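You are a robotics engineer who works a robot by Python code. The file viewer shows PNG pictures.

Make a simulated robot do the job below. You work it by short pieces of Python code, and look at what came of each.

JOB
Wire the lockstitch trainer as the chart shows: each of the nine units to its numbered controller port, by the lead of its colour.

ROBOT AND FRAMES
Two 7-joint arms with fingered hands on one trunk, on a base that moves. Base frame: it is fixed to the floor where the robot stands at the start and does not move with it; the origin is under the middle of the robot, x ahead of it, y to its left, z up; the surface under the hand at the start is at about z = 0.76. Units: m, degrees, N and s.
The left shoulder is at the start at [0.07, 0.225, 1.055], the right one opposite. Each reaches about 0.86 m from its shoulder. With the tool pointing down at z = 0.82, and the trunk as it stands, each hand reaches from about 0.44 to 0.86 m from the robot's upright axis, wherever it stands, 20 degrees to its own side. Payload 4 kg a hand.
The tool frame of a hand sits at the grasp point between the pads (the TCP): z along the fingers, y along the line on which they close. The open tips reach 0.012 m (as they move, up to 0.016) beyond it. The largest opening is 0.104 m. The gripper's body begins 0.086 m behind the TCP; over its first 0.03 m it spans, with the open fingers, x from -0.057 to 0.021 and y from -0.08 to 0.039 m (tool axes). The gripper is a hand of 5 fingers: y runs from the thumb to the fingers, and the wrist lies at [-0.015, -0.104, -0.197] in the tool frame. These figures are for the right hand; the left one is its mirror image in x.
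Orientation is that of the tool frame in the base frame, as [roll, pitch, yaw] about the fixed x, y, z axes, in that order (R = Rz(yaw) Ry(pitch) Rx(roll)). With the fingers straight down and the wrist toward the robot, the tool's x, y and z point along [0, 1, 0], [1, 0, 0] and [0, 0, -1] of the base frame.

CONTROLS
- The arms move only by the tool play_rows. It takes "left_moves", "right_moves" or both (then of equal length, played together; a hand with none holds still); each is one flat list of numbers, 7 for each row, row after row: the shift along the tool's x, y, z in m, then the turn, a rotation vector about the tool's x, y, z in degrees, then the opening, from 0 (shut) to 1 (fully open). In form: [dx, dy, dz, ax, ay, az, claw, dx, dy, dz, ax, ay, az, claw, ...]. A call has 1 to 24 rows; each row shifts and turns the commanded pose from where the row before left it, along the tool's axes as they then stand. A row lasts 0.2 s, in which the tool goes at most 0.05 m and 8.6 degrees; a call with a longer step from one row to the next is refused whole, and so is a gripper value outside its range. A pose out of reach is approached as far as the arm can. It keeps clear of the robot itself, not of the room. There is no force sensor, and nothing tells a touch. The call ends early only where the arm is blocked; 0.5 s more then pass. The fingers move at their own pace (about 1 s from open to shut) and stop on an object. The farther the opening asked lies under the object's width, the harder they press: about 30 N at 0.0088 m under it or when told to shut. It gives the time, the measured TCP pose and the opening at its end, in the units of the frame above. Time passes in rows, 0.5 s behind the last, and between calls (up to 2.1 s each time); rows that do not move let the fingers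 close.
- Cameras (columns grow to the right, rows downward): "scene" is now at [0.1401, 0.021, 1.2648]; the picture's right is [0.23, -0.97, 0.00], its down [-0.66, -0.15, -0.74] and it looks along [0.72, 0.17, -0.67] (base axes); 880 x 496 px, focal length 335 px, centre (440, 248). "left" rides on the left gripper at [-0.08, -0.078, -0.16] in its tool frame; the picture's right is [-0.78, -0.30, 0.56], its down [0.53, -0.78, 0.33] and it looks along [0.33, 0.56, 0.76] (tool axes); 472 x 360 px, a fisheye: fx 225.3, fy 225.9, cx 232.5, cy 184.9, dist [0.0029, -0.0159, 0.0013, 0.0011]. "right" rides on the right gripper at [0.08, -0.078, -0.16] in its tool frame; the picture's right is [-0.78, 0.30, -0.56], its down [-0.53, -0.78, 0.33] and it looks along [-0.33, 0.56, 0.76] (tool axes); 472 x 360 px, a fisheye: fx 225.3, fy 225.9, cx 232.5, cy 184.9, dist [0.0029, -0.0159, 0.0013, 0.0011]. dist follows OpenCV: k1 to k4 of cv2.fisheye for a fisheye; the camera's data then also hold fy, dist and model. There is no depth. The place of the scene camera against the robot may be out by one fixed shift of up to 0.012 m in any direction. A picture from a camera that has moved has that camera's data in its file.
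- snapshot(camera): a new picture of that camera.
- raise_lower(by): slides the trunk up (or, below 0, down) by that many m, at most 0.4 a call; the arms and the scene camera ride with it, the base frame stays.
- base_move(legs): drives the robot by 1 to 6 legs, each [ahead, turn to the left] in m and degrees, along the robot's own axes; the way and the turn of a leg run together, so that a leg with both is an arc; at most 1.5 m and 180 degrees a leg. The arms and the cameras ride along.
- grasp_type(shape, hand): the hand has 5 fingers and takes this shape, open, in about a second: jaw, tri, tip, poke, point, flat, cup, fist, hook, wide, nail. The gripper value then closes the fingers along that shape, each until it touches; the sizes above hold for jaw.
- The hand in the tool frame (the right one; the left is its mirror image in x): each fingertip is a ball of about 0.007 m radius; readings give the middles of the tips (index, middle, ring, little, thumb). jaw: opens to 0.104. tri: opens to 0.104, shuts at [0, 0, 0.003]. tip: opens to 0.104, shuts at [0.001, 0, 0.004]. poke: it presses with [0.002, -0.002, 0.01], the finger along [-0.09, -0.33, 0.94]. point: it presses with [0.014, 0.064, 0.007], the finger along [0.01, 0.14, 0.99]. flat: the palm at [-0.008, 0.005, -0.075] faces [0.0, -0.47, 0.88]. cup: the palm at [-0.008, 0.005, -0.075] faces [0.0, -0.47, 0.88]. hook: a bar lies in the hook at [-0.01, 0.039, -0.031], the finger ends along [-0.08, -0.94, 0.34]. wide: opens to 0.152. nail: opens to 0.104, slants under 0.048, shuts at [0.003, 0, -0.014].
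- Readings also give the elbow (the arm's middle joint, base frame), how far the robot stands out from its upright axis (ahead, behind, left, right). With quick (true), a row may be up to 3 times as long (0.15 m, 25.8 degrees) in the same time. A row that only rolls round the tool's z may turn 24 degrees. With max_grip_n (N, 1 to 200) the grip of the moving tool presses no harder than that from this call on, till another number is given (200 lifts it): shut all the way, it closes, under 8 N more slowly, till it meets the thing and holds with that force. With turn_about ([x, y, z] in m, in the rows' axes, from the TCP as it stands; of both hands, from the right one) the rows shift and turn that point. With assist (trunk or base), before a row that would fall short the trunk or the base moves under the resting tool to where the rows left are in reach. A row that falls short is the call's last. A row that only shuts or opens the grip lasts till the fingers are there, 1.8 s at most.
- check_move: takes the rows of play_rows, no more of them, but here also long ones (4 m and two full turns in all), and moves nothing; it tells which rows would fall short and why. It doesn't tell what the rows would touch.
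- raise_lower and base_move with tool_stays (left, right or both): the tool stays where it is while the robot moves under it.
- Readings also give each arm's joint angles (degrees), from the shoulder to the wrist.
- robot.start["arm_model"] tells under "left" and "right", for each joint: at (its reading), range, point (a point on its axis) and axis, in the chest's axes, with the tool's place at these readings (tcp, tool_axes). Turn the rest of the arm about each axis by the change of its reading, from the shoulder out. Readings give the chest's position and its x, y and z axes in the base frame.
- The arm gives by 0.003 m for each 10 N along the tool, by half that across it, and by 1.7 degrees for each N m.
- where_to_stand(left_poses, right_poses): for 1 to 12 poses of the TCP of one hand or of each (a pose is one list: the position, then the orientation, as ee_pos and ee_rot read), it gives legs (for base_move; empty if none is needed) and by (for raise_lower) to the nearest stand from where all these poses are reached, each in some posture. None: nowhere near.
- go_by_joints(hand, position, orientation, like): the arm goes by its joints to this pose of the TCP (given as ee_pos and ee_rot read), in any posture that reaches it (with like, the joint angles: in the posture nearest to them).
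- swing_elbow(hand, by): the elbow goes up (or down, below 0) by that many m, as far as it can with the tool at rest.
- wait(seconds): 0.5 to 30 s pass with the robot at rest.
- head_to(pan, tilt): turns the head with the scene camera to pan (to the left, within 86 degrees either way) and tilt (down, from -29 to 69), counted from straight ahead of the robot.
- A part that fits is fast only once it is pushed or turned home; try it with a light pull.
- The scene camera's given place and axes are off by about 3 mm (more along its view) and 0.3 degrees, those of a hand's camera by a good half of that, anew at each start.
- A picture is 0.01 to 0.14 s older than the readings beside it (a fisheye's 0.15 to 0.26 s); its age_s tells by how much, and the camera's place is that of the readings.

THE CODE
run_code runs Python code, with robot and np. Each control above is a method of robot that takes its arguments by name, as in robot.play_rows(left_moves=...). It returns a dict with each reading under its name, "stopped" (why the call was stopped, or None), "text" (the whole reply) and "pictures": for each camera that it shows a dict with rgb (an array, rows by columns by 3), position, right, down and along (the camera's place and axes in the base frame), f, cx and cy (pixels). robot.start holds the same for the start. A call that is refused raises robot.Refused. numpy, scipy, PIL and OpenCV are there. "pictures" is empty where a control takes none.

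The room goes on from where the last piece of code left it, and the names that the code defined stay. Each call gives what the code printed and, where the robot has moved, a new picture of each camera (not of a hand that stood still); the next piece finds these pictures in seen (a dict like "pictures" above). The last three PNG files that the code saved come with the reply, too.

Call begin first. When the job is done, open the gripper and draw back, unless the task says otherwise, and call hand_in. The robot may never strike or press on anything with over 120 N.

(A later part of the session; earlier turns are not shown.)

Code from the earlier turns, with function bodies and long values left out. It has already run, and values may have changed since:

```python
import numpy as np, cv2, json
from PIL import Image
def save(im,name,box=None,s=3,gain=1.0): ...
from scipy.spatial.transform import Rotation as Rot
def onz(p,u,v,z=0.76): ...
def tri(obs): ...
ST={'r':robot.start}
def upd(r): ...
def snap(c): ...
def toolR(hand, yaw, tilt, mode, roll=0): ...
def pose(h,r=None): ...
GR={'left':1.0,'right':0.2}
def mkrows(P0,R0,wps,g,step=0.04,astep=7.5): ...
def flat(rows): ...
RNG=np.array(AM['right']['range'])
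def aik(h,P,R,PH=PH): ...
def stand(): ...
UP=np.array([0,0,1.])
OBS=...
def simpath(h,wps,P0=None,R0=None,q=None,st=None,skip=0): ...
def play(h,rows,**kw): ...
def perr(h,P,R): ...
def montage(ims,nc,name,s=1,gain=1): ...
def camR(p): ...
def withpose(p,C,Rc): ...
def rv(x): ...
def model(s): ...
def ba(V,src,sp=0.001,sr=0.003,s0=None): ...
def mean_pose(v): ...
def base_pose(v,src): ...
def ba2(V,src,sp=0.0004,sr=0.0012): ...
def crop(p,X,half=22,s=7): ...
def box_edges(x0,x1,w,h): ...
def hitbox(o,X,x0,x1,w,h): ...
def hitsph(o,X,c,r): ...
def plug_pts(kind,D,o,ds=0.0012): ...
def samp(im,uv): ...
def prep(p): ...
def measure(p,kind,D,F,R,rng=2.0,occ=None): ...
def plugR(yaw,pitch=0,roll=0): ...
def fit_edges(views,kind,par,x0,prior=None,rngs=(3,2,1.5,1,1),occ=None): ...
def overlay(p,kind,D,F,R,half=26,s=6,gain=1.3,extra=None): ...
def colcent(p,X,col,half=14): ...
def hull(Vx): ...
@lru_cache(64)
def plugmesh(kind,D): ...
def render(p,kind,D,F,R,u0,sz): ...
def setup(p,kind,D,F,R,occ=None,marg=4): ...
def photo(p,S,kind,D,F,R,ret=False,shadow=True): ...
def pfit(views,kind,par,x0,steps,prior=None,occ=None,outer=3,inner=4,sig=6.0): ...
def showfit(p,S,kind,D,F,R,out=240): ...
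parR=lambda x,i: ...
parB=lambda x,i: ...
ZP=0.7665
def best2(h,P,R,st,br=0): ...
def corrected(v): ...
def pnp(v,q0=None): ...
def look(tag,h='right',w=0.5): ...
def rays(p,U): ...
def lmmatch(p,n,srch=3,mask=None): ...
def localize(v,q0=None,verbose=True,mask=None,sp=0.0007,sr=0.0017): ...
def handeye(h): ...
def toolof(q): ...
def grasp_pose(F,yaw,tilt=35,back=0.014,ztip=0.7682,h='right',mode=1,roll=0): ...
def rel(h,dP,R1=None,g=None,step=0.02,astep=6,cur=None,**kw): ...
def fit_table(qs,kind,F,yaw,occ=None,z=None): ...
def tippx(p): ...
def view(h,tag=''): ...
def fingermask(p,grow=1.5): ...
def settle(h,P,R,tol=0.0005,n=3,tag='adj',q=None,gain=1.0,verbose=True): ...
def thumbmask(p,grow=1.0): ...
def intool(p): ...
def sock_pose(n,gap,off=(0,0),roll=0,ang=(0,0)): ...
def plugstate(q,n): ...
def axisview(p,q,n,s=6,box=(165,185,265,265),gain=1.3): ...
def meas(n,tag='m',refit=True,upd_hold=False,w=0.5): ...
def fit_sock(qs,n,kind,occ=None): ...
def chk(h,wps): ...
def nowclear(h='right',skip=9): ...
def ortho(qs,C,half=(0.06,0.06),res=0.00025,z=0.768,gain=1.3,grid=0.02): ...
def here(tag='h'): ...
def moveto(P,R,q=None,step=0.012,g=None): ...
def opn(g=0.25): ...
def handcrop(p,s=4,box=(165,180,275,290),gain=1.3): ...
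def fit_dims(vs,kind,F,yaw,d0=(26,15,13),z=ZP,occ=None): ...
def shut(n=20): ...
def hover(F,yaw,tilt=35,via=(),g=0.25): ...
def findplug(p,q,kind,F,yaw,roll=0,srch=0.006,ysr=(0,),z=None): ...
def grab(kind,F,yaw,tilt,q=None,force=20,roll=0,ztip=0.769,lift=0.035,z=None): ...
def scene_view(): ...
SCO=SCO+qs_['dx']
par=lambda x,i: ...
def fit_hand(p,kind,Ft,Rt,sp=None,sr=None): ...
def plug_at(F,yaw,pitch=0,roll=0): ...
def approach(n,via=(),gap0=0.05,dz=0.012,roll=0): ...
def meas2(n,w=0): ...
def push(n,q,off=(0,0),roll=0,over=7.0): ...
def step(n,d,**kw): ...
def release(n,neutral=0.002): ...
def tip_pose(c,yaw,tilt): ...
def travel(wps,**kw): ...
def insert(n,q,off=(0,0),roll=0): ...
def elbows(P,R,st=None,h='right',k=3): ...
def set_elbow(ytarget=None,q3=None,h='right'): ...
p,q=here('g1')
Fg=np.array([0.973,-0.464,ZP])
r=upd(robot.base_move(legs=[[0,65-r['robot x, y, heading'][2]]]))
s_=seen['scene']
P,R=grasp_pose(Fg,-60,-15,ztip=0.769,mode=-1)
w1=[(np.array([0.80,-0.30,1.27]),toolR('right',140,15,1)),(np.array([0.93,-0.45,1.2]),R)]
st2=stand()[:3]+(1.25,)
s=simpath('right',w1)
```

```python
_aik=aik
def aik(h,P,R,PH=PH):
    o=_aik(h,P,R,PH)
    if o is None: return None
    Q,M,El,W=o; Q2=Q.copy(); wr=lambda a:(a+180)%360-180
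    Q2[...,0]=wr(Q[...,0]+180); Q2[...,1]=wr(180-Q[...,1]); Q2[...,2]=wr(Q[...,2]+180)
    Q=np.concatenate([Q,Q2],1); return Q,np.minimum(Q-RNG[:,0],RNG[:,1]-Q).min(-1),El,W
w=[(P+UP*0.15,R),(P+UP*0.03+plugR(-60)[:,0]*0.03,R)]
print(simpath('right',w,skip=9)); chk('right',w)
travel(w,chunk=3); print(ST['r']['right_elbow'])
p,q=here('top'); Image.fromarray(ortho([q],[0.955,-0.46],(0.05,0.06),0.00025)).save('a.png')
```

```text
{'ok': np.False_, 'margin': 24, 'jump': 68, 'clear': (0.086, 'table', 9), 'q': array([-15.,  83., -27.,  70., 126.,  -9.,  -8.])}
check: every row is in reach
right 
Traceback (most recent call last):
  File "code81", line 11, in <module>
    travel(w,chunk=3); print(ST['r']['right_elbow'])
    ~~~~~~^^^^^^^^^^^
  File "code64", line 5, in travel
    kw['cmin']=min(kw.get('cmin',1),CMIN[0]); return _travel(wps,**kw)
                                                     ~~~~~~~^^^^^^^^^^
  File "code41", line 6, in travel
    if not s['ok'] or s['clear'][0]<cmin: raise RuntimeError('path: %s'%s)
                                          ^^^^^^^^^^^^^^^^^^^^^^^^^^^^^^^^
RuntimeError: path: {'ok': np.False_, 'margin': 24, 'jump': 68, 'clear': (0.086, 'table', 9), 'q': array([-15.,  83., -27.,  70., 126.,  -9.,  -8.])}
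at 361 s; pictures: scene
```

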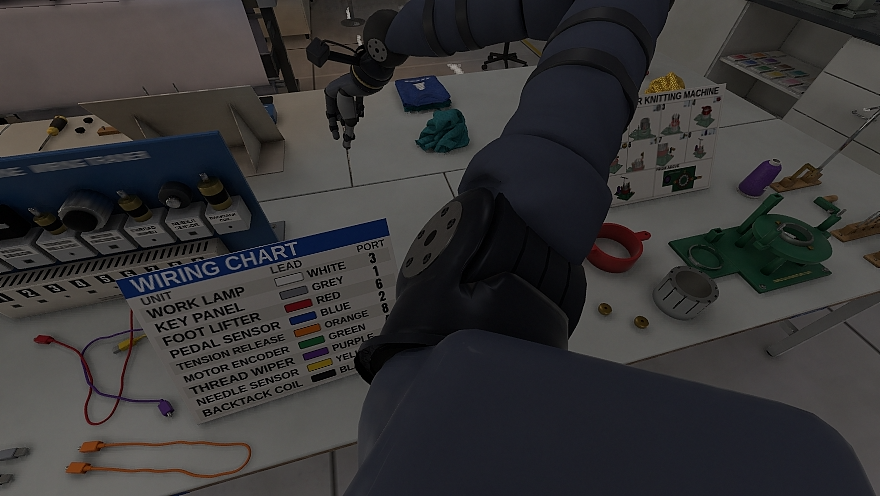

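```python
def reach_ok(h,wps):
    P0,R0=pose(h); rows=[]
    for P1,R1 in wps:
        rows.append(list(R0.T@(P1-P0))+list(np.degrees(Rot.from_matrix(R0.T@R1).as_rotvec()))+[GR[h]]); P0,R0=P1,R1
    t=robot.check_move(**{h+'_moves':flat(rows)})['text']; return t.startswith('every row is in reach'),t.split('fingertips at')[0][:500]
def travel(wps,h='right',g=None,cmin=0.008,skip=9,step=0.035,chunk=6,astep=7.5,**kw):
    cmin=min(cmin,0.008); ok,t=reach_ok(h,wps)
    if not ok: raise RuntimeError('reach: '+t)
    s=simpath(h,wps,skip=skip)
    if 'clear' not in s or s['clear'][0]<cmin: raise RuntimeError('path: %s'%s)
    if g is not None: GR[h]=g
    rows=mkrows(*pose(h),wps,GR[h],step,astep); cm=(9,)
    for i in range(0,len(rows),chunk):
        r=play(h,rows[i:i+chunk],**kw); c=nowclear(h,skip); cm=min(cm,c,key=lambda a:a[0])
        if r['stopped'] or 'fall' in r['text'] or 'short' in r['text']: print(r['text'][:400]); raise RuntimeError('stopped')
        if c[0]<min(cmin,0.005): raise RuntimeError('close: %s'%(c,))
    e=perr(h,*wps[-1]); print(' travel err',np.round(e[0],1),'q',np.round(r[h+'_joint angles']).astype(int).tolist(),'clear',cm)
    if np.linalg.norm(e[0])>8 or np.linalg.norm(e[1])>3: raise RuntimeError('off target')
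travel(w,chunk=3); print(ST['r']['right_elbow'])
p,q=here('top'); Image.fromarray(ortho([q],[0.955,-0.46],(0.05,0.06),0.00025)).save('a.png')
```

```text
travel err [-1.9  1.7 -0.4] q [18, 86, -68, 71, 161, -6, -36] clear (0.086, 'table', 9)
[0.7495, -0.7145, 1.2113]
at 365 s; pictures: scene, right, a.png
```

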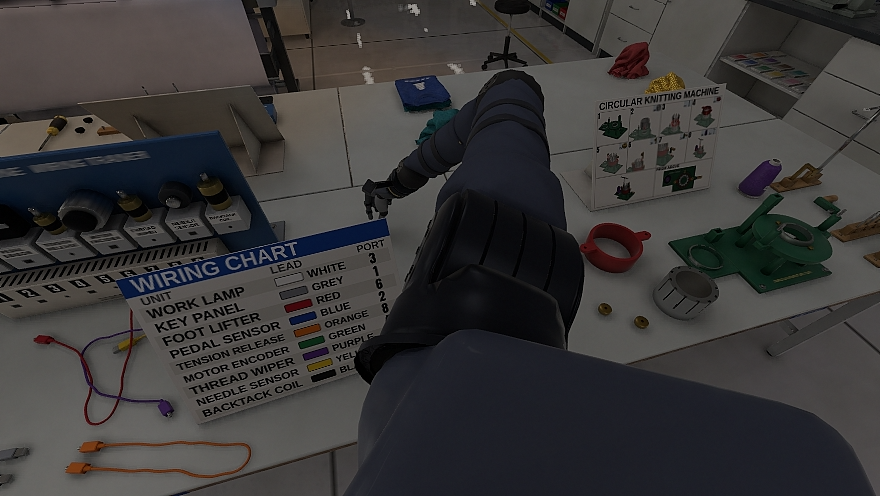

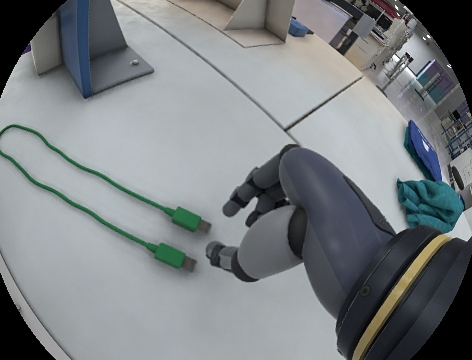

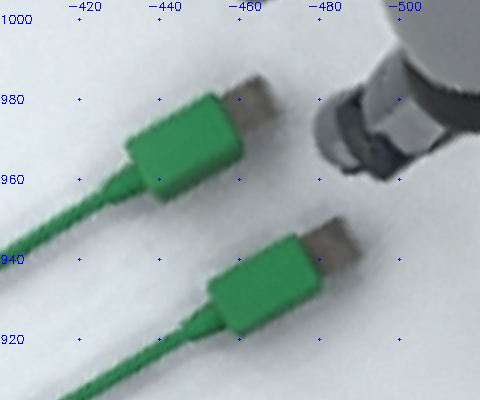

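```python
F,yaw,im=findplug(p,q,'rect',np.array([0.9735,-0.4565,ZP]),-60,srch=0.003)
P,R=grasp_pose(F,yaw,-5,ztip=0.769,mode=-1)
travel([(P+UP*0.03,R),(P+UP*0.014,R)],chunk=3); p,q=here(); moveto(P,R,q,0.007); p,q=here(); ims=[handcrop(p)]; print((toolof(q)[0]-P)*1000)
d=shut(20); p,q=here(); ims.append(handcrop(p))
if d>0.019:
    rel('right',UP*0.04,step=0.01); p,q=here(); ims.append(handcrop(p)); print(ST['r']['right_joint angles'])
montage(ims,3,'a.png',0.7)
```

```text
plug [ 974.6 -457.6  -60. ] sd [0.09 0.1  0.26] rms 0.94
 travel err [ 0.4  0.1 -0.1] q [-14, 72, -13, 76, 52, -27, 45] clear (0.065, 'chart', 16)
[ 0.7083 -1.4402  0.1847]
 shut w 0.0073 tips [0.0015 0.012  0.0042] [-0.0009 -0.012   0.0027]
[-19.3, 76.5, -9.2, 80.3, 54.2, -26.6, 48.3]
at 375 s; pictures: scene, right, a.png
```

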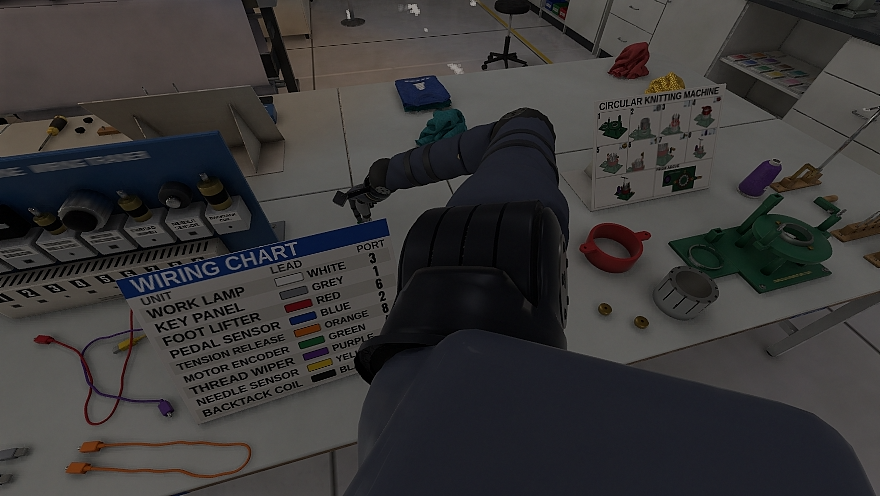

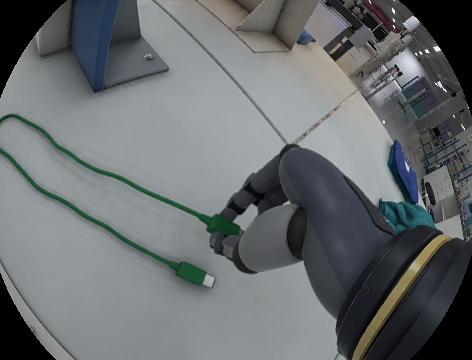

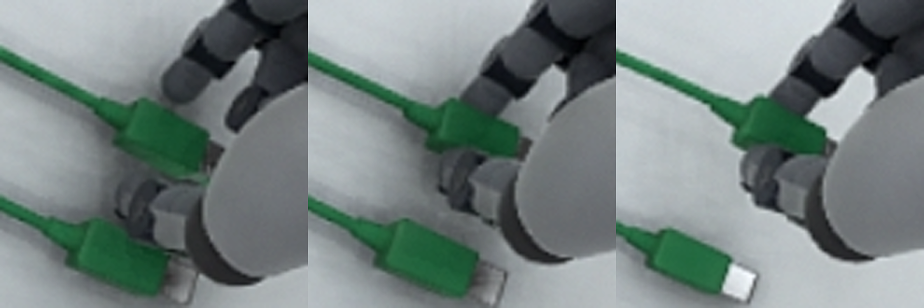

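```python
travel([(np.array([0.92,-0.42,0.98]),R)],chunk=3)
upd(robot.raise_lower(by=0.13))
travel([(np.array([0.82,-0.30,1.11]),R)],chunk=3); print(ST['r']['right_elbow'])
r=upd(robot.base_move(legs=[[0,92-ST['r']['robot x, y, heading'][2]]],tool_stays='right')); print(r['robot x, y, heading'],pose('right')[0],r['right_elbow'],r['right_joint angles'],nowclear(),r['right_grip_width'])
```

```text
travel err [-0.1  0.4 -0.9] q [-44, 71, 44, 106, 55, -60, 44] clear (0.078, 'chart', 15)
 travel err [-3.9 -1.1  1.6] q [-46, 101, 28, 116, 49, -57, 88] clear (0.115, 'board', 9)
[0.7608, -0.67, 1.4142]
[0.2103, -0.561, 91.8] [ 0.8172 -0.3015  1.1104] [0.6657, -0.6722, 1.2345] [-55.6, 39.2, 67.2, 124.9, 43.9, -76.4, 49.6] (0.114, 'board', 9) 0.0067
at 388 s; pictures: scene, right, left
```

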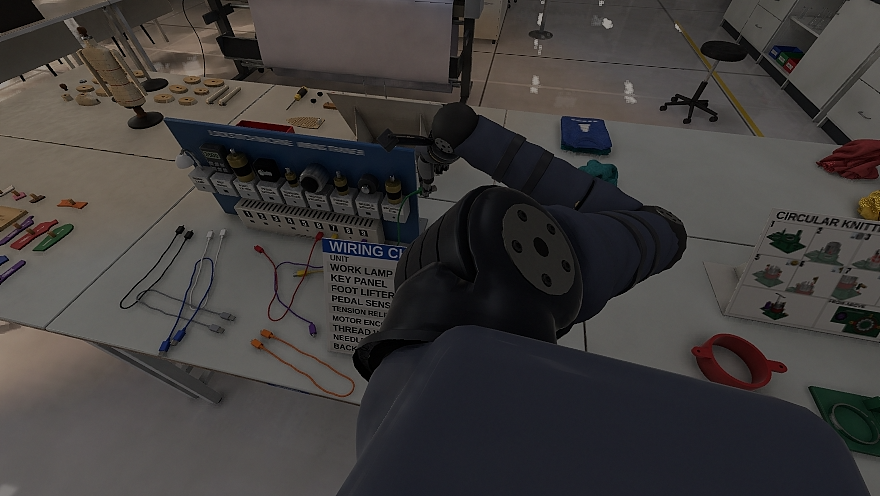

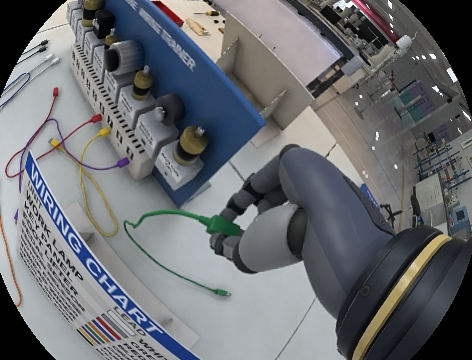

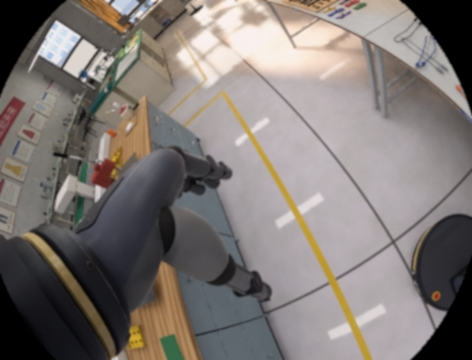

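```python
travel([(np.array([0.79,-0.28,1.11]),R)])
r=upd(robot.base_move(legs=[[0.36,0]])); print(r['robot x, y, heading'],pose('right')[0],nowclear())
Pn,Rn=pose('right'); travel([(np.array([0.72,Pn[1]+0.10,1.11]),Rn)],step=0.025)
```

```text
travel err [-0.6  2.   1.9] q [-48, 40, 62, 128, 39, -83, 52] clear (0.121, 'board', 9)
[0.1977, -0.2053, 91.4] [0.7817 0.0714 1.1125] (0.092, 'board', 9)
 travel err [ 1.   1.  -0.6] q [-34, 58, 38, 127, 33, -90, 73] clear (0.14, 'board', 9)
at 393 s; pictures: scene, right, left
```

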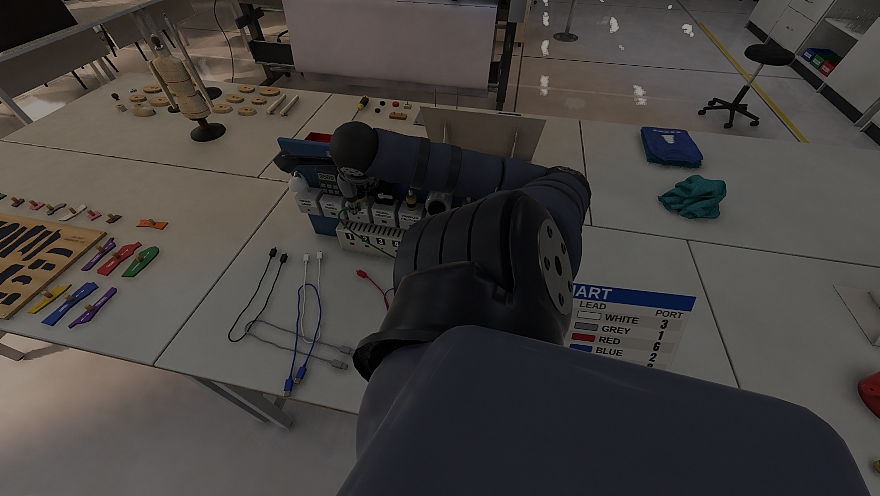

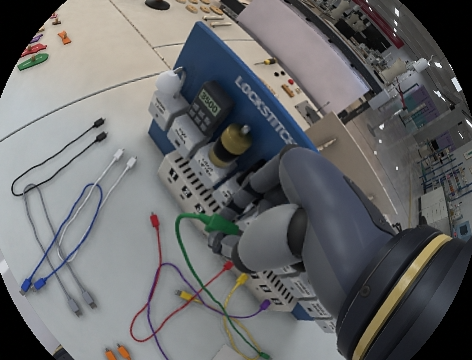

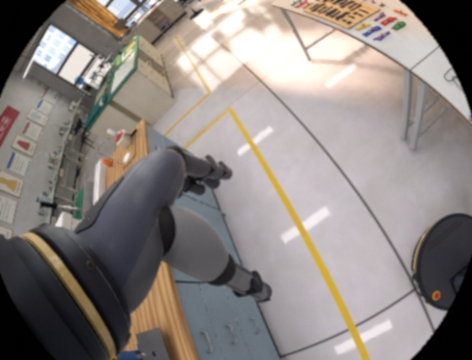

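```python
upd(robot.raise_lower(by=0.05))
Pn,Rn=pose('right'); travel([(np.array([0.62,Pn[1]+0.08,1.16]),Rn)],step=0.02)
p,q=here(); ims=[p['rgb']]
r=upd(robot.base_move(legs=[[0.13,0]])); p,q=here(); ims.append(p['rgb']); print(r['robot x, y, heading'],pose('right')[0],p['w'])
montage([i[150:360,120:340] for i in ims],2,'a.png',3,1.2)
```

```text
travel err [ 0.  -0.6  2.1] q [12, 66, -14, 125, 32, -102, 93] clear (0.197, 'board', 20)
[0.1979, -0.0791, 91.6] [0.617  0.3781 1.1623] 0.0071
at 403 s; pictures: scene, right, left, a.png
```

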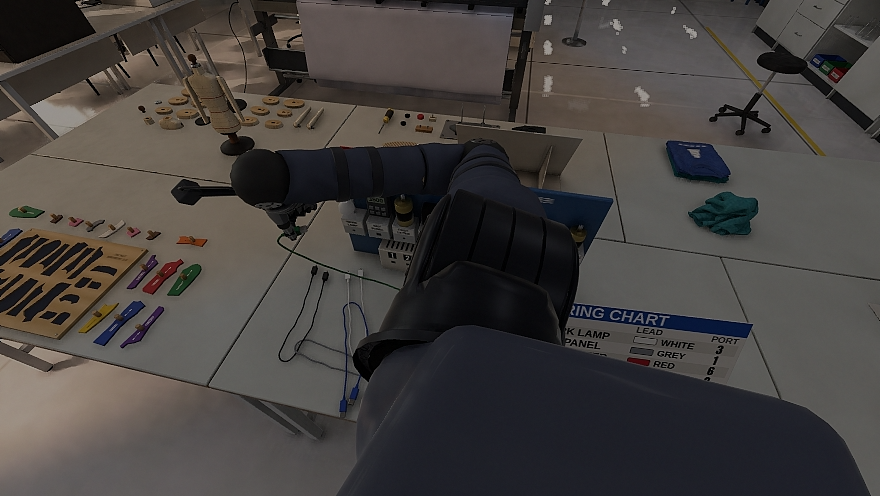

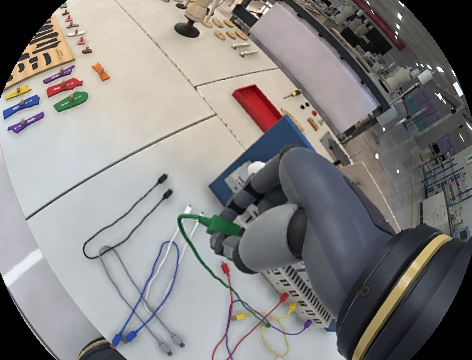

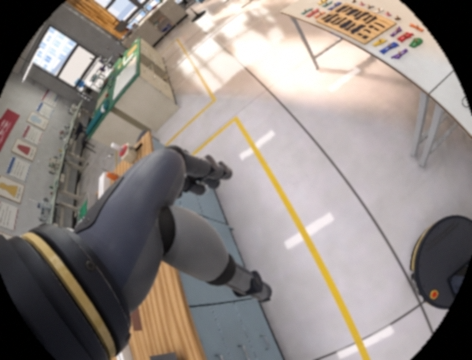

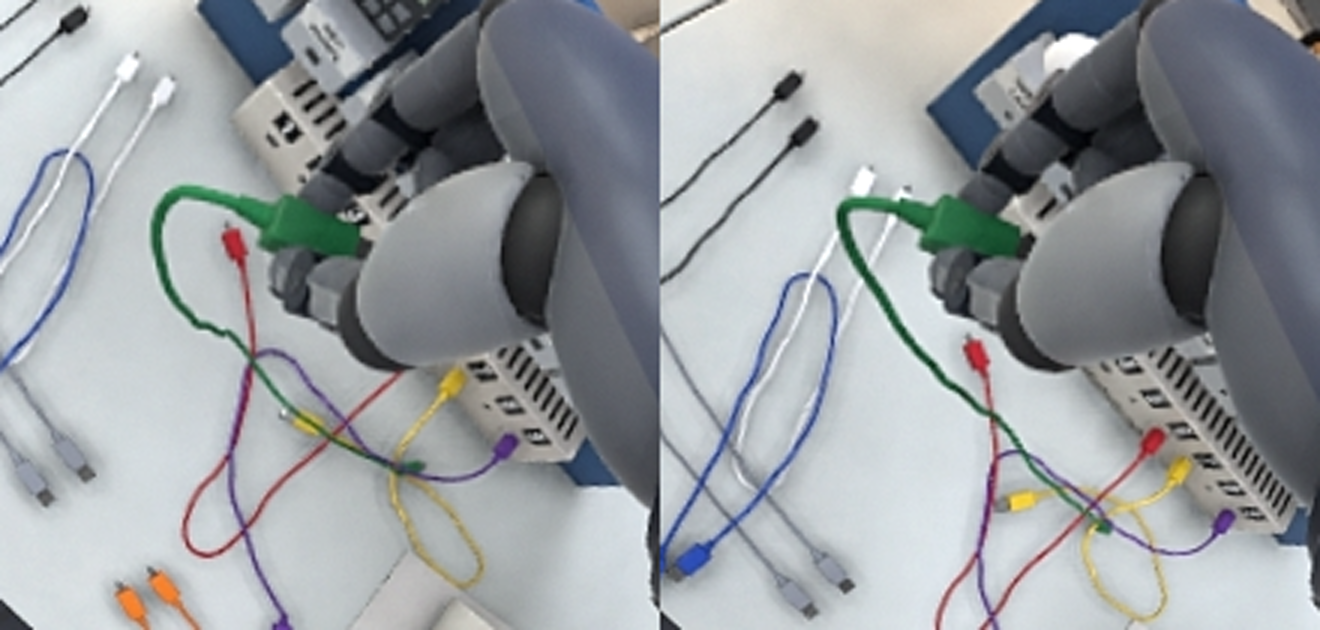

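```python
im1=crop(q,np.array([0.75,0.02,0.77]),45,6)
Pn,Rn=pose('right'); travel([(np.array([0.66,0.22,1.12]),Rn)],step=0.02)
p,q=here(); im2=crop(q,np.array([0.75,0.02,0.77]),45,6)
montage([im1,im2],2,'a.png',1.3,1.2)
```

```text
travel err [-1.   0.2 -2.1] q [-50, 46, 38, 142, 22, -88, 79] clear (0.185, 'chart', 20)
at 409 s; pictures: scene, right, a.png
```

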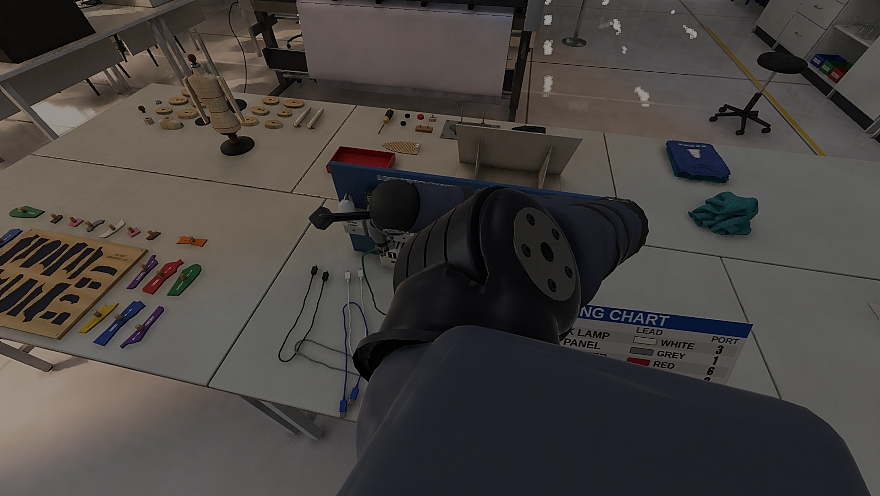

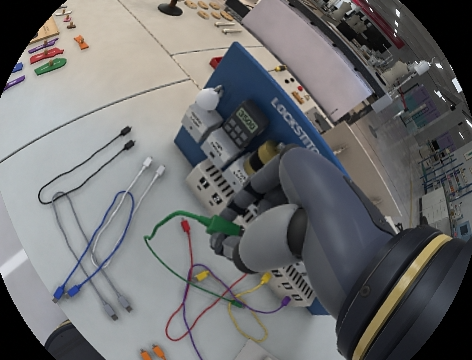

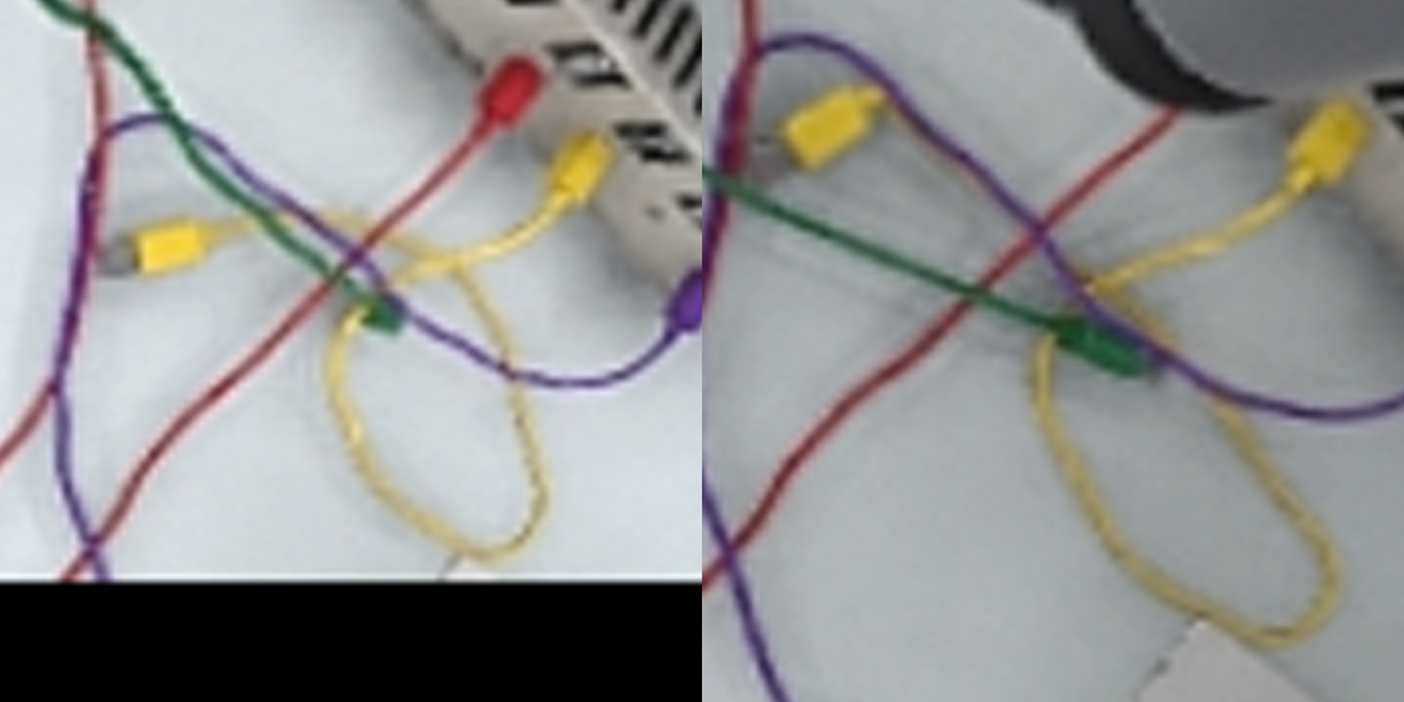

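```python
w=[(np.array([0.74,0.16,1.25]),Rn),(np.array([0.75,0.10,1.40]),Rn)]
print(simpath('right',w)); travel(w,step=0.02)
upd(robot.head_to(pan=-50,tilt=55)); upd(robot.wait(seconds=2))
p,q=here(); save(p['rgb'],'a.png',(130,170,330,360),4,1.2)
```

```text
{'ok': np.False_, 'margin': -1, 'jump': 10, 'clear': (0.171, 'chart', 20), 'q': array([ -65.,   51.,  123.,  130.,   79., -116.,   49.])}
 travel err [3.8 0.3 3.4] q [-64, 52, 122, 130, 79, -116, 48] clear (0.18, 'chart', 20)
at 421 s; pictures: scene, right, a.png
```

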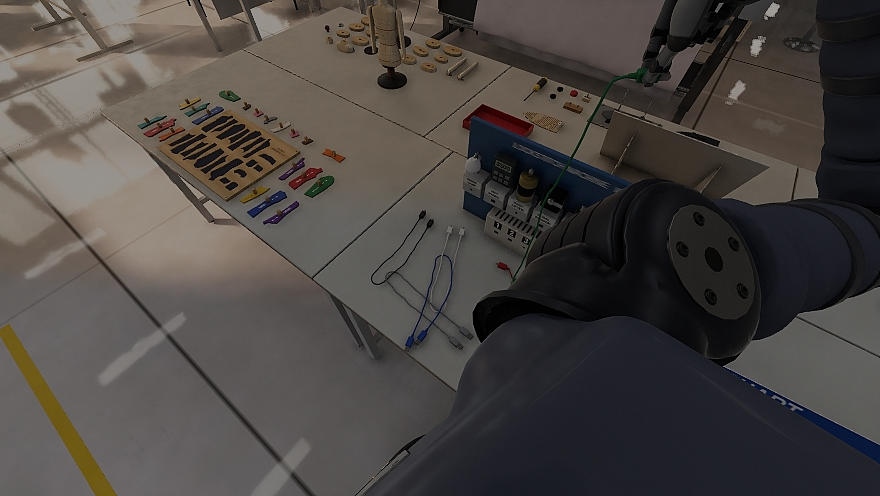

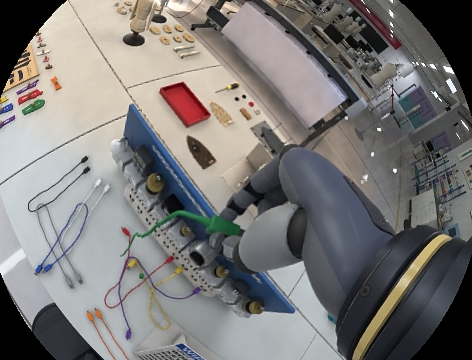

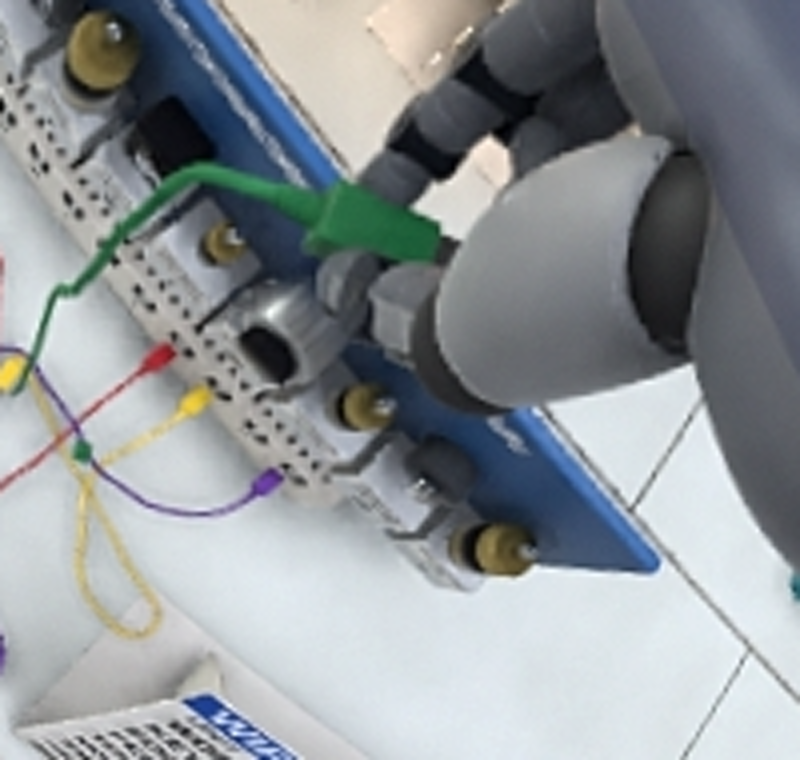

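```python
im1=crop(q,onz(q,146,277,0.8),30,10)
r=upd(robot.base_move(legs=[[0.14,0]])); upd(robot.wait(seconds=3)); p,q=here(); print(pose('right')[0],r['robot x, y, heading'])
s_=snap('scene')
montage([im1,crop(q,np.array([0.72,0.2,0.80]),50,6)],2,'a.png',1,1.2)
```

```text
[0.7496 0.2411 1.4022] [0.1927, 0.06, 91.7]
at 429 s; pictures: scene, right, left, a.png
```

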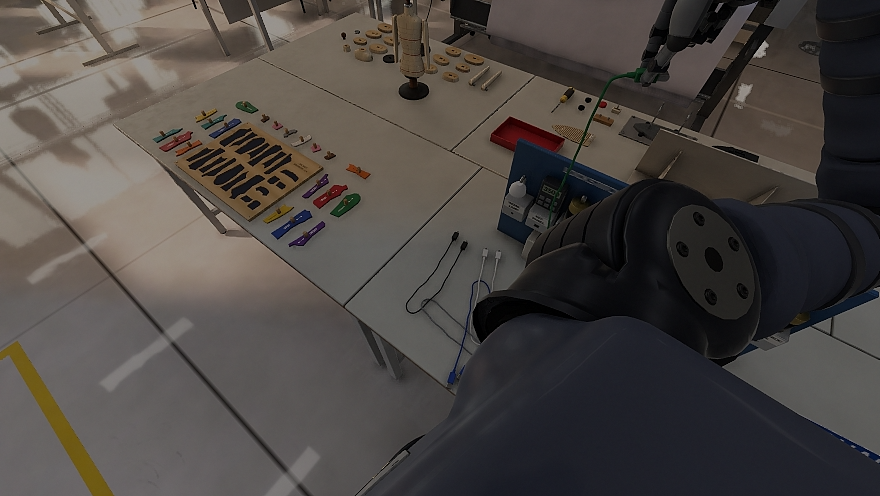

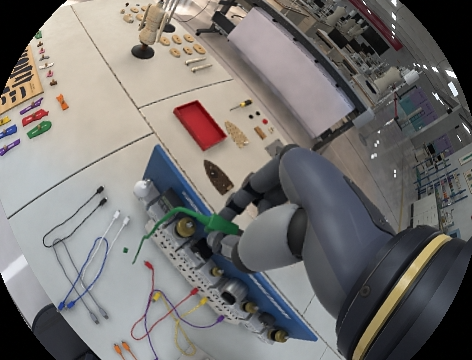

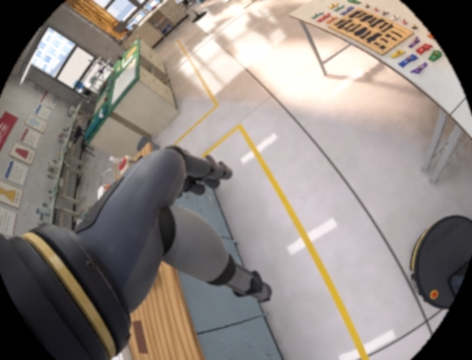

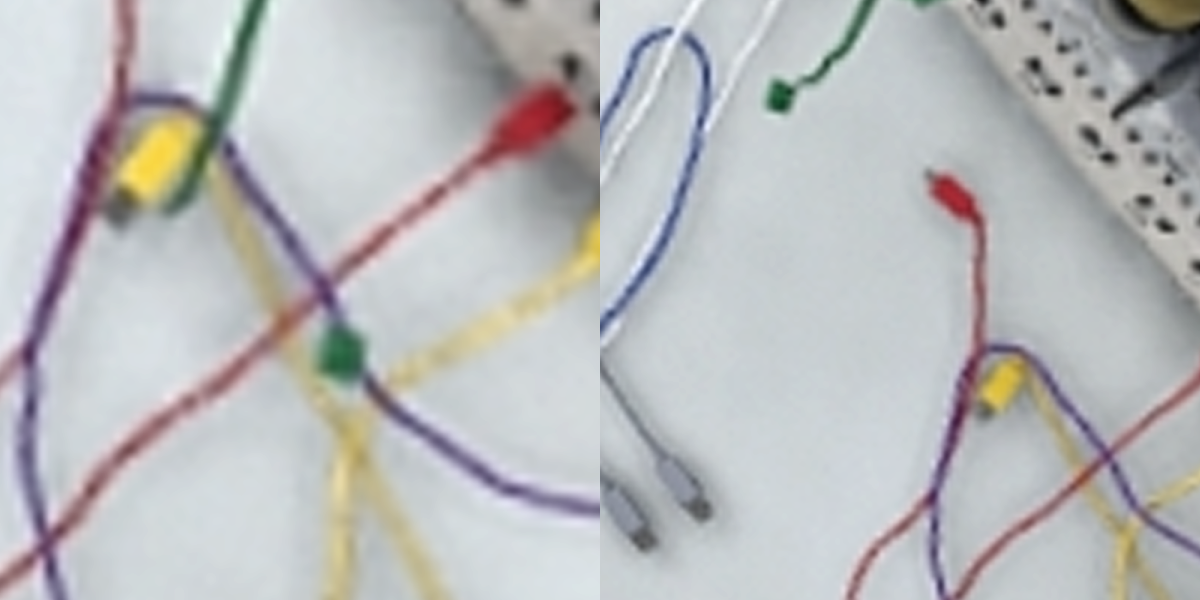

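```python
r=upd(robot.base_move(legs=[[-0.2,0]],tool_stays='right')); print(r['robot x, y, heading'],pose('right')[0],r['right_joint angles'])
Rg=toolR('right',-40,-5,-1)
w=[(np.array([0.655,0.225,1.39]),Rg)]; print(simpath('right',w)); travel(w,step=0.012)
upd(robot.wait(seconds=5)); p,q=here(); s_=snap('scene')
save(p['rgb'],'a.png',(60,170,300,360),3.5,1.2)
```

```text
[0.1974, -0.134, 91.4] [0.7497 0.2439 1.4017] [-67.6, 81.5, 103.7, 115.2, 65.4, -108.2, 66.4]
{'ok': np.True_, 'margin': 2, 'jump': 6, 'clear': (0.265, 'board', 20), 'q': array([ -63.,   79.,  103.,  130.,   78., -105.,   63.])}
 travel err [ 1.4  0.1 -1.4] q [-46, 79, 88, 130, 76, -107, 62] clear (0.255, 'board', 20)
at 445 s; pictures: scene, right, left, a.png
```

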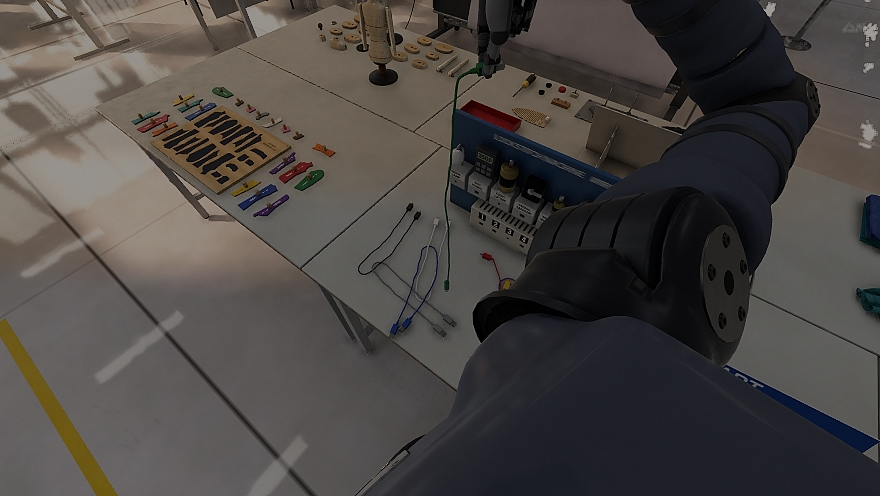

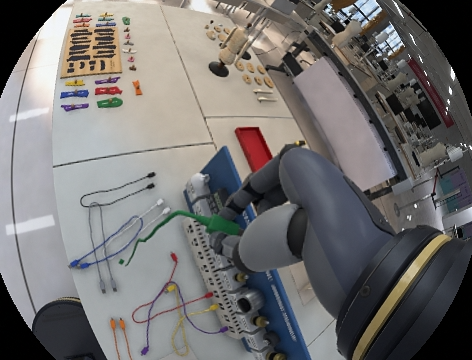

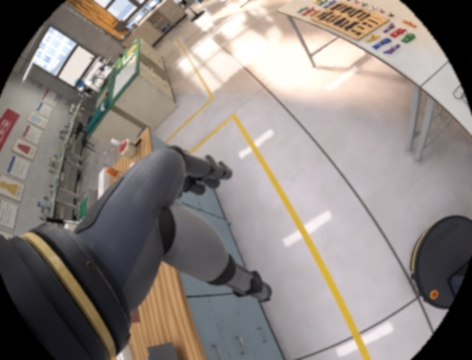

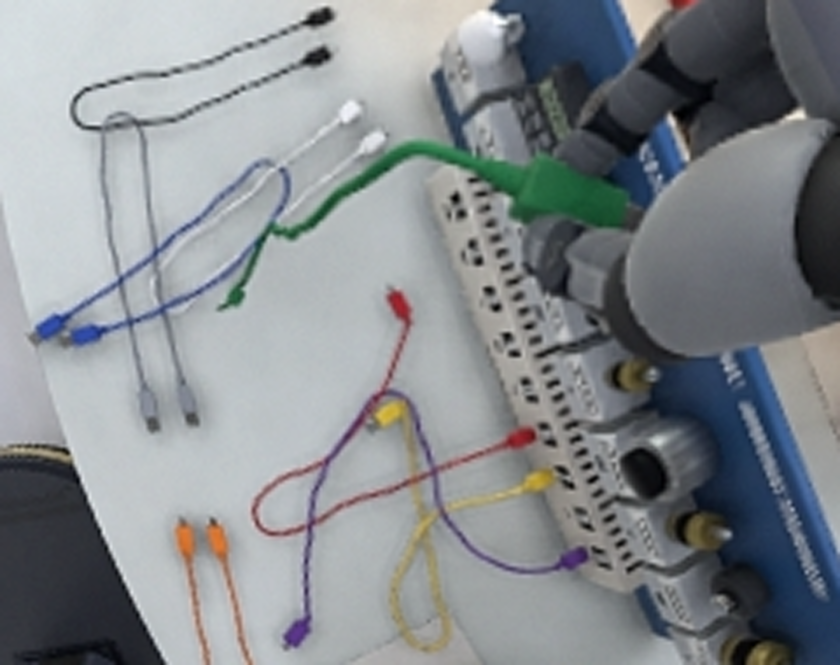

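```python
qs_=withpose(s_,s_['position']+SCO[:3],camR(s_)); X,e=tri([(qs_,446.5,285),(q,126.7,255)]); print(X,e)
d=max(0,X[2]-0.76-0.025)
w=[(np.array([0.655,0.225,1.39-d]),Rg),(np.array([0.60,0.30,1.33-d]),Rg),(np.array([0.60,0.33,1.15]),Rg)]
print(simpath('right',w)); travel(w,step=0.015)
p,q=here(); save(p['rgb'],'a.png',(40,140,300,360),3.2,1.2)
```

```text
[0.625  0.2675 0.748 ] [[-1.5, -0.1], [1.0, 0.8]]
{'ok': np.False_, 'margin': 7, 'jump': 45, 'clear': (0.216, 'lamp', 7), 'q': array([  8.,  77., -19., 125.,  38., -79.,  85.])}
 travel err [1.2 0.9 2.2] q [-55, 99, 35, 125, 42, -67, 101] clear (0.239, 'lamp', 9)
at 458 s; pictures: scene, right, a.png
```

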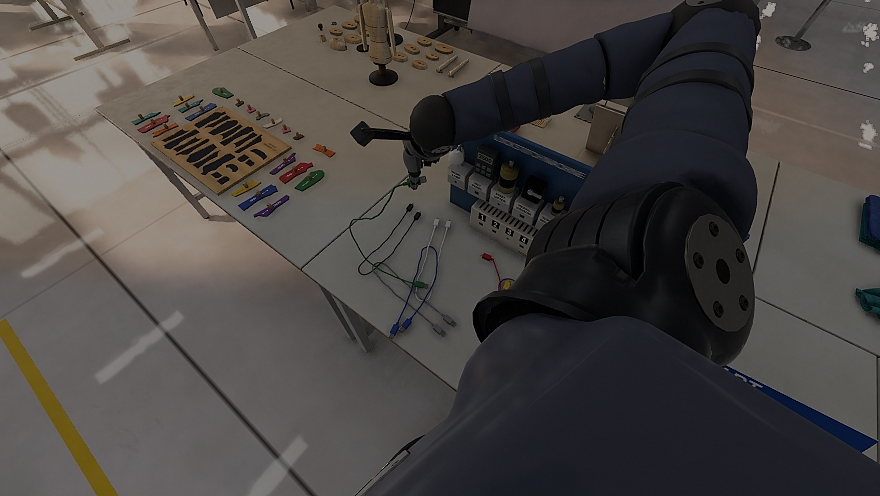

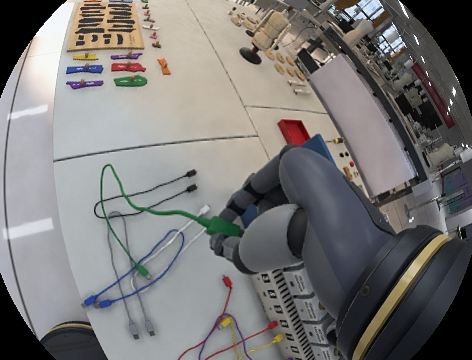

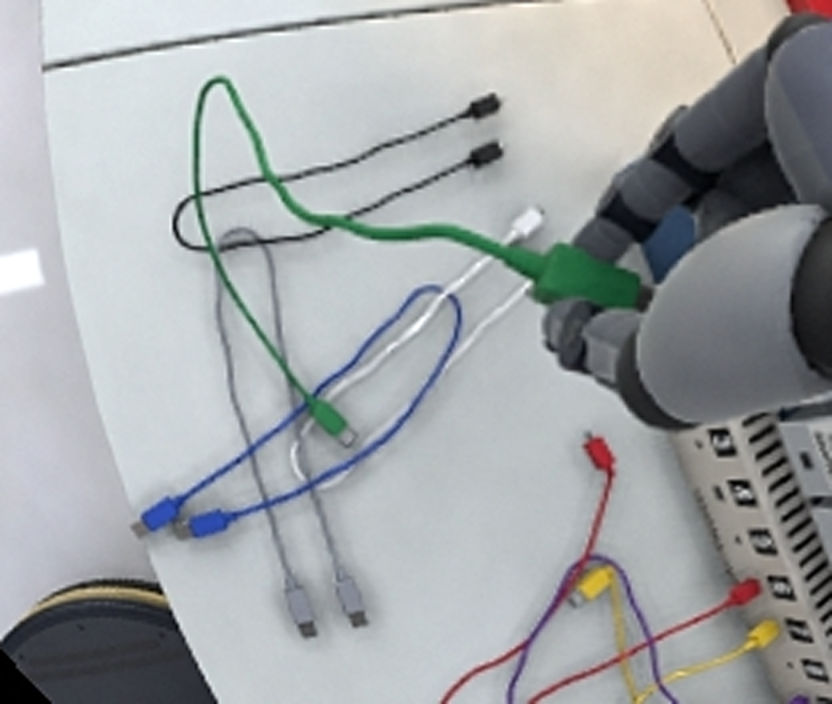

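```python
upd(robot.raise_lower(by=-0.12))
P2,R2=grasp_pose(np.array([0.775,0.325,ZP]),-22,15,ztip=0.7695,mode=-1)
w=[(np.array([0.68,0.33,0.92]),Rg),(P2+UP*0.03,R2)]; print(simpath('right',w,skip=9),reach_ok('right',w+[(P2,R2)]))
travel(w,step=0.018,chunk=4); print(ST['r']['right_elbow'])
p,q=here(); Image.fromarray(ortho([q],[0.66,0.36],(0.2,0.2),0.0006,grid=0.05)).save('a.png')
```

```text
{'ok': np.False_, 'margin': -23, 'jump': 12, 'clear': (0.043, 'units', 9), 'q': array([-89., 130.,   8.,  81.,   5., -30., 140.])} (False, 'right hand would fall short: row 2, 3 (row 2: joint 1 at its end (1 is at the shoulder); short by 0.096 m and 17.0 degrees; another posture of the arm reaches the last pose; with assist the robot looks for a place from which the rows are in reach)\nright ')
Traceback (most recent call last):
  File "code92", line 5, in <module>
    travel(w,step=0.018,chunk=4); print(ST['r']['right_elbow'])
    ~~~~~~^^^^^^^^^^^^^^^^^^^^^^
  File "code82", line 9, in travel
    if not ok: raise RuntimeError('reach: '+t)
               ^^^^^^^^^^^^^^^^^^^^^^^^^^^^^^^
RuntimeError: reach: right hand would fall short: row 2 (row 2: joint 1 at its end (1 is at the shoulder); short by 0.096 m and 17.0 degrees; another posture of the arm reaches the last pose; with assist the robot looks for a place from which the rows are in reach)
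right
at 460 s; pictures: scene, right, left
```

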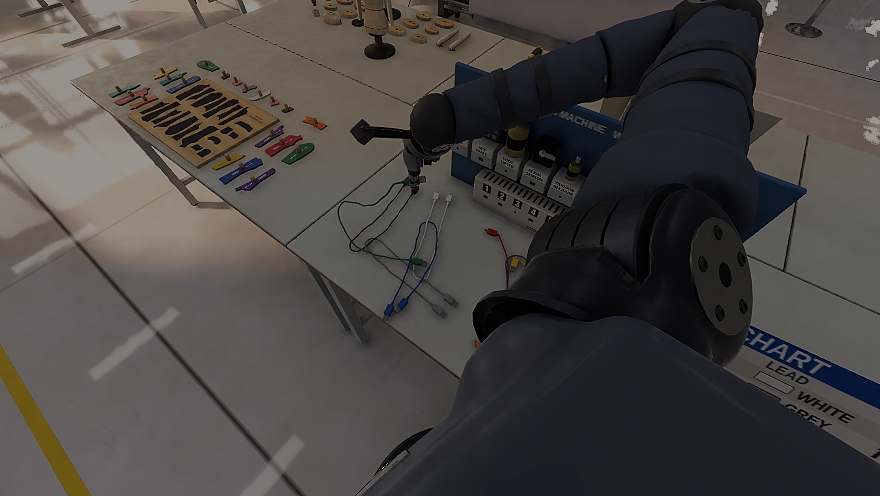

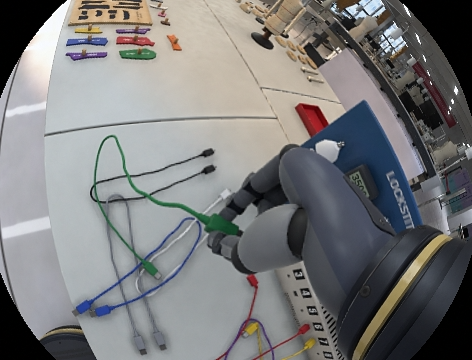

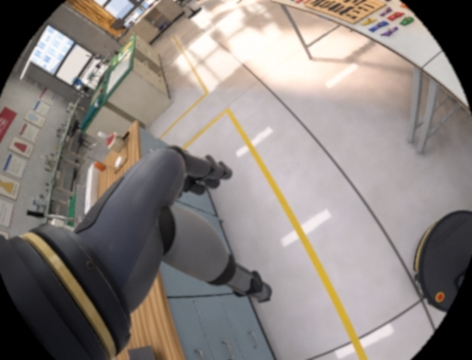

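```python
print(ST['r']['right_elbow']); r=upd(robot.swing_elbow(hand='right',by=-0.15)); print(r['right_elbow'],r['right_joint angles'],nowclear())
travel([(np.array([0.68,0.36,1.0]),Rg)],step=0.02)
r=upd(robot.base_move(legs=[[0.15,0]],tool_stays='right')); print(r['robot x, y, heading'],r['right_elbow'],r['right_joint angles'],nowclear(),pose('right')[0])
```

```text
[0.7445, 0.0075, 1.3323]
[0.7456, 0.0026, 1.3264] [-60.0, 97.6, 40.5, 125.4, 41.7, -68.1, 99.7] (0.177, 'lamp', 9)
 travel err [-0.1  0.5 -0.6] q [-47, 99, 21, 110, 44, -52, 92] clear (0.086, 'lamp', 9)
[0.196, 0.0194, 91.5] [0.6971, -0.0465, 1.195] [-55.8, 54.0, 44.9, 131.8, 35.7, -67.2, 61.8] (0.086, 'lamp', 9) [0.68   0.3606 0.9991]
at 467 s; pictures: scene, right, left
```

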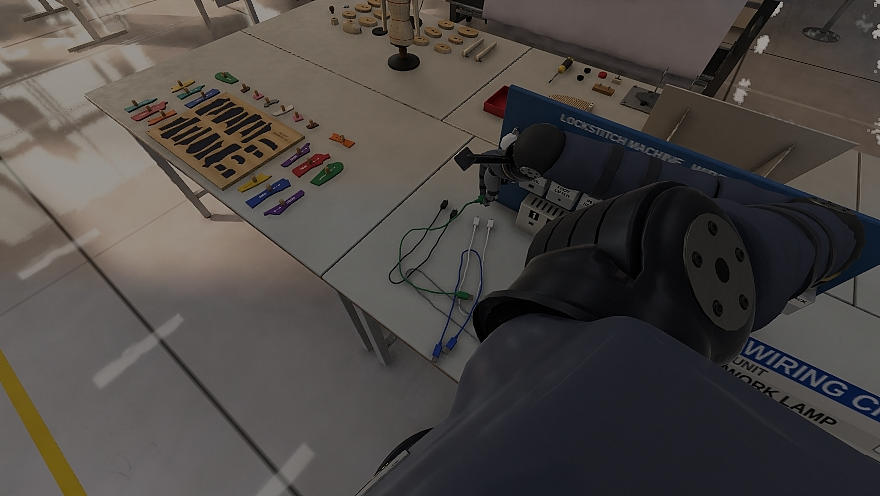

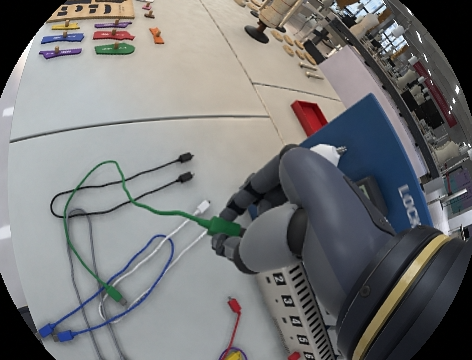

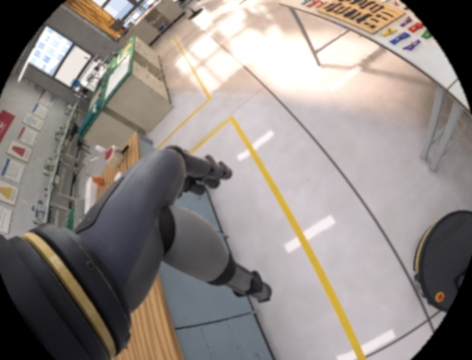

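```python
r=upd(robot.base_move(legs=[[0.2,0]])); print(r['robot x, y, heading'],pose('right')[0],nowclear())
r=upd(robot.base_move(legs=[[0.10,0],[0,-45]],tool_stays='right')); print(r['robot x, y, heading'],r['right_elbow'],r['right_joint angles'],nowclear(),pose('right')[0])
travel([(np.array([0.68,0.38,0.97]),Rg)],step=0.02)
r=upd(robot.base_move(legs=[[0,20-r['robot x, y, heading'][2]]],tool_stays='right')); print(r['robot x, y, heading'],r['right_elbow'],r['right_joint angles'],nowclear(),pose('right')[0])
upd(robot.head_to(pan=-25,tilt=55))
```

```text
[0.1941, 0.2193, 91.2] [0.6771 0.5576 0.9988] (0.118, 'lamp', 9)
[0.1872, 0.3205, 70.6] [0.6966, 0.1535, 1.2028] [-36.3, 67.1, 19.4, 135.2, 34.0, -66.6, 62.7] (0.117, 'lamp', 9) [0.6788 0.5566 0.999 ]
 travel err [-0.7  0.9  0.7] q [-58, 19, 51, 140, 50, -60, 9] clear (0.07, 'lamp', 9)
[0.192, 0.3197, 20.5] [0.4871, 0.044, 1.0312] [18.9, 25.7, -27.5, 117.0, 33.4, -80.8, 11.3] (0.075, 'lamp', 9) [0.6794 0.3838 0.9715]
at 487 s; pictures: scene, right, left
```

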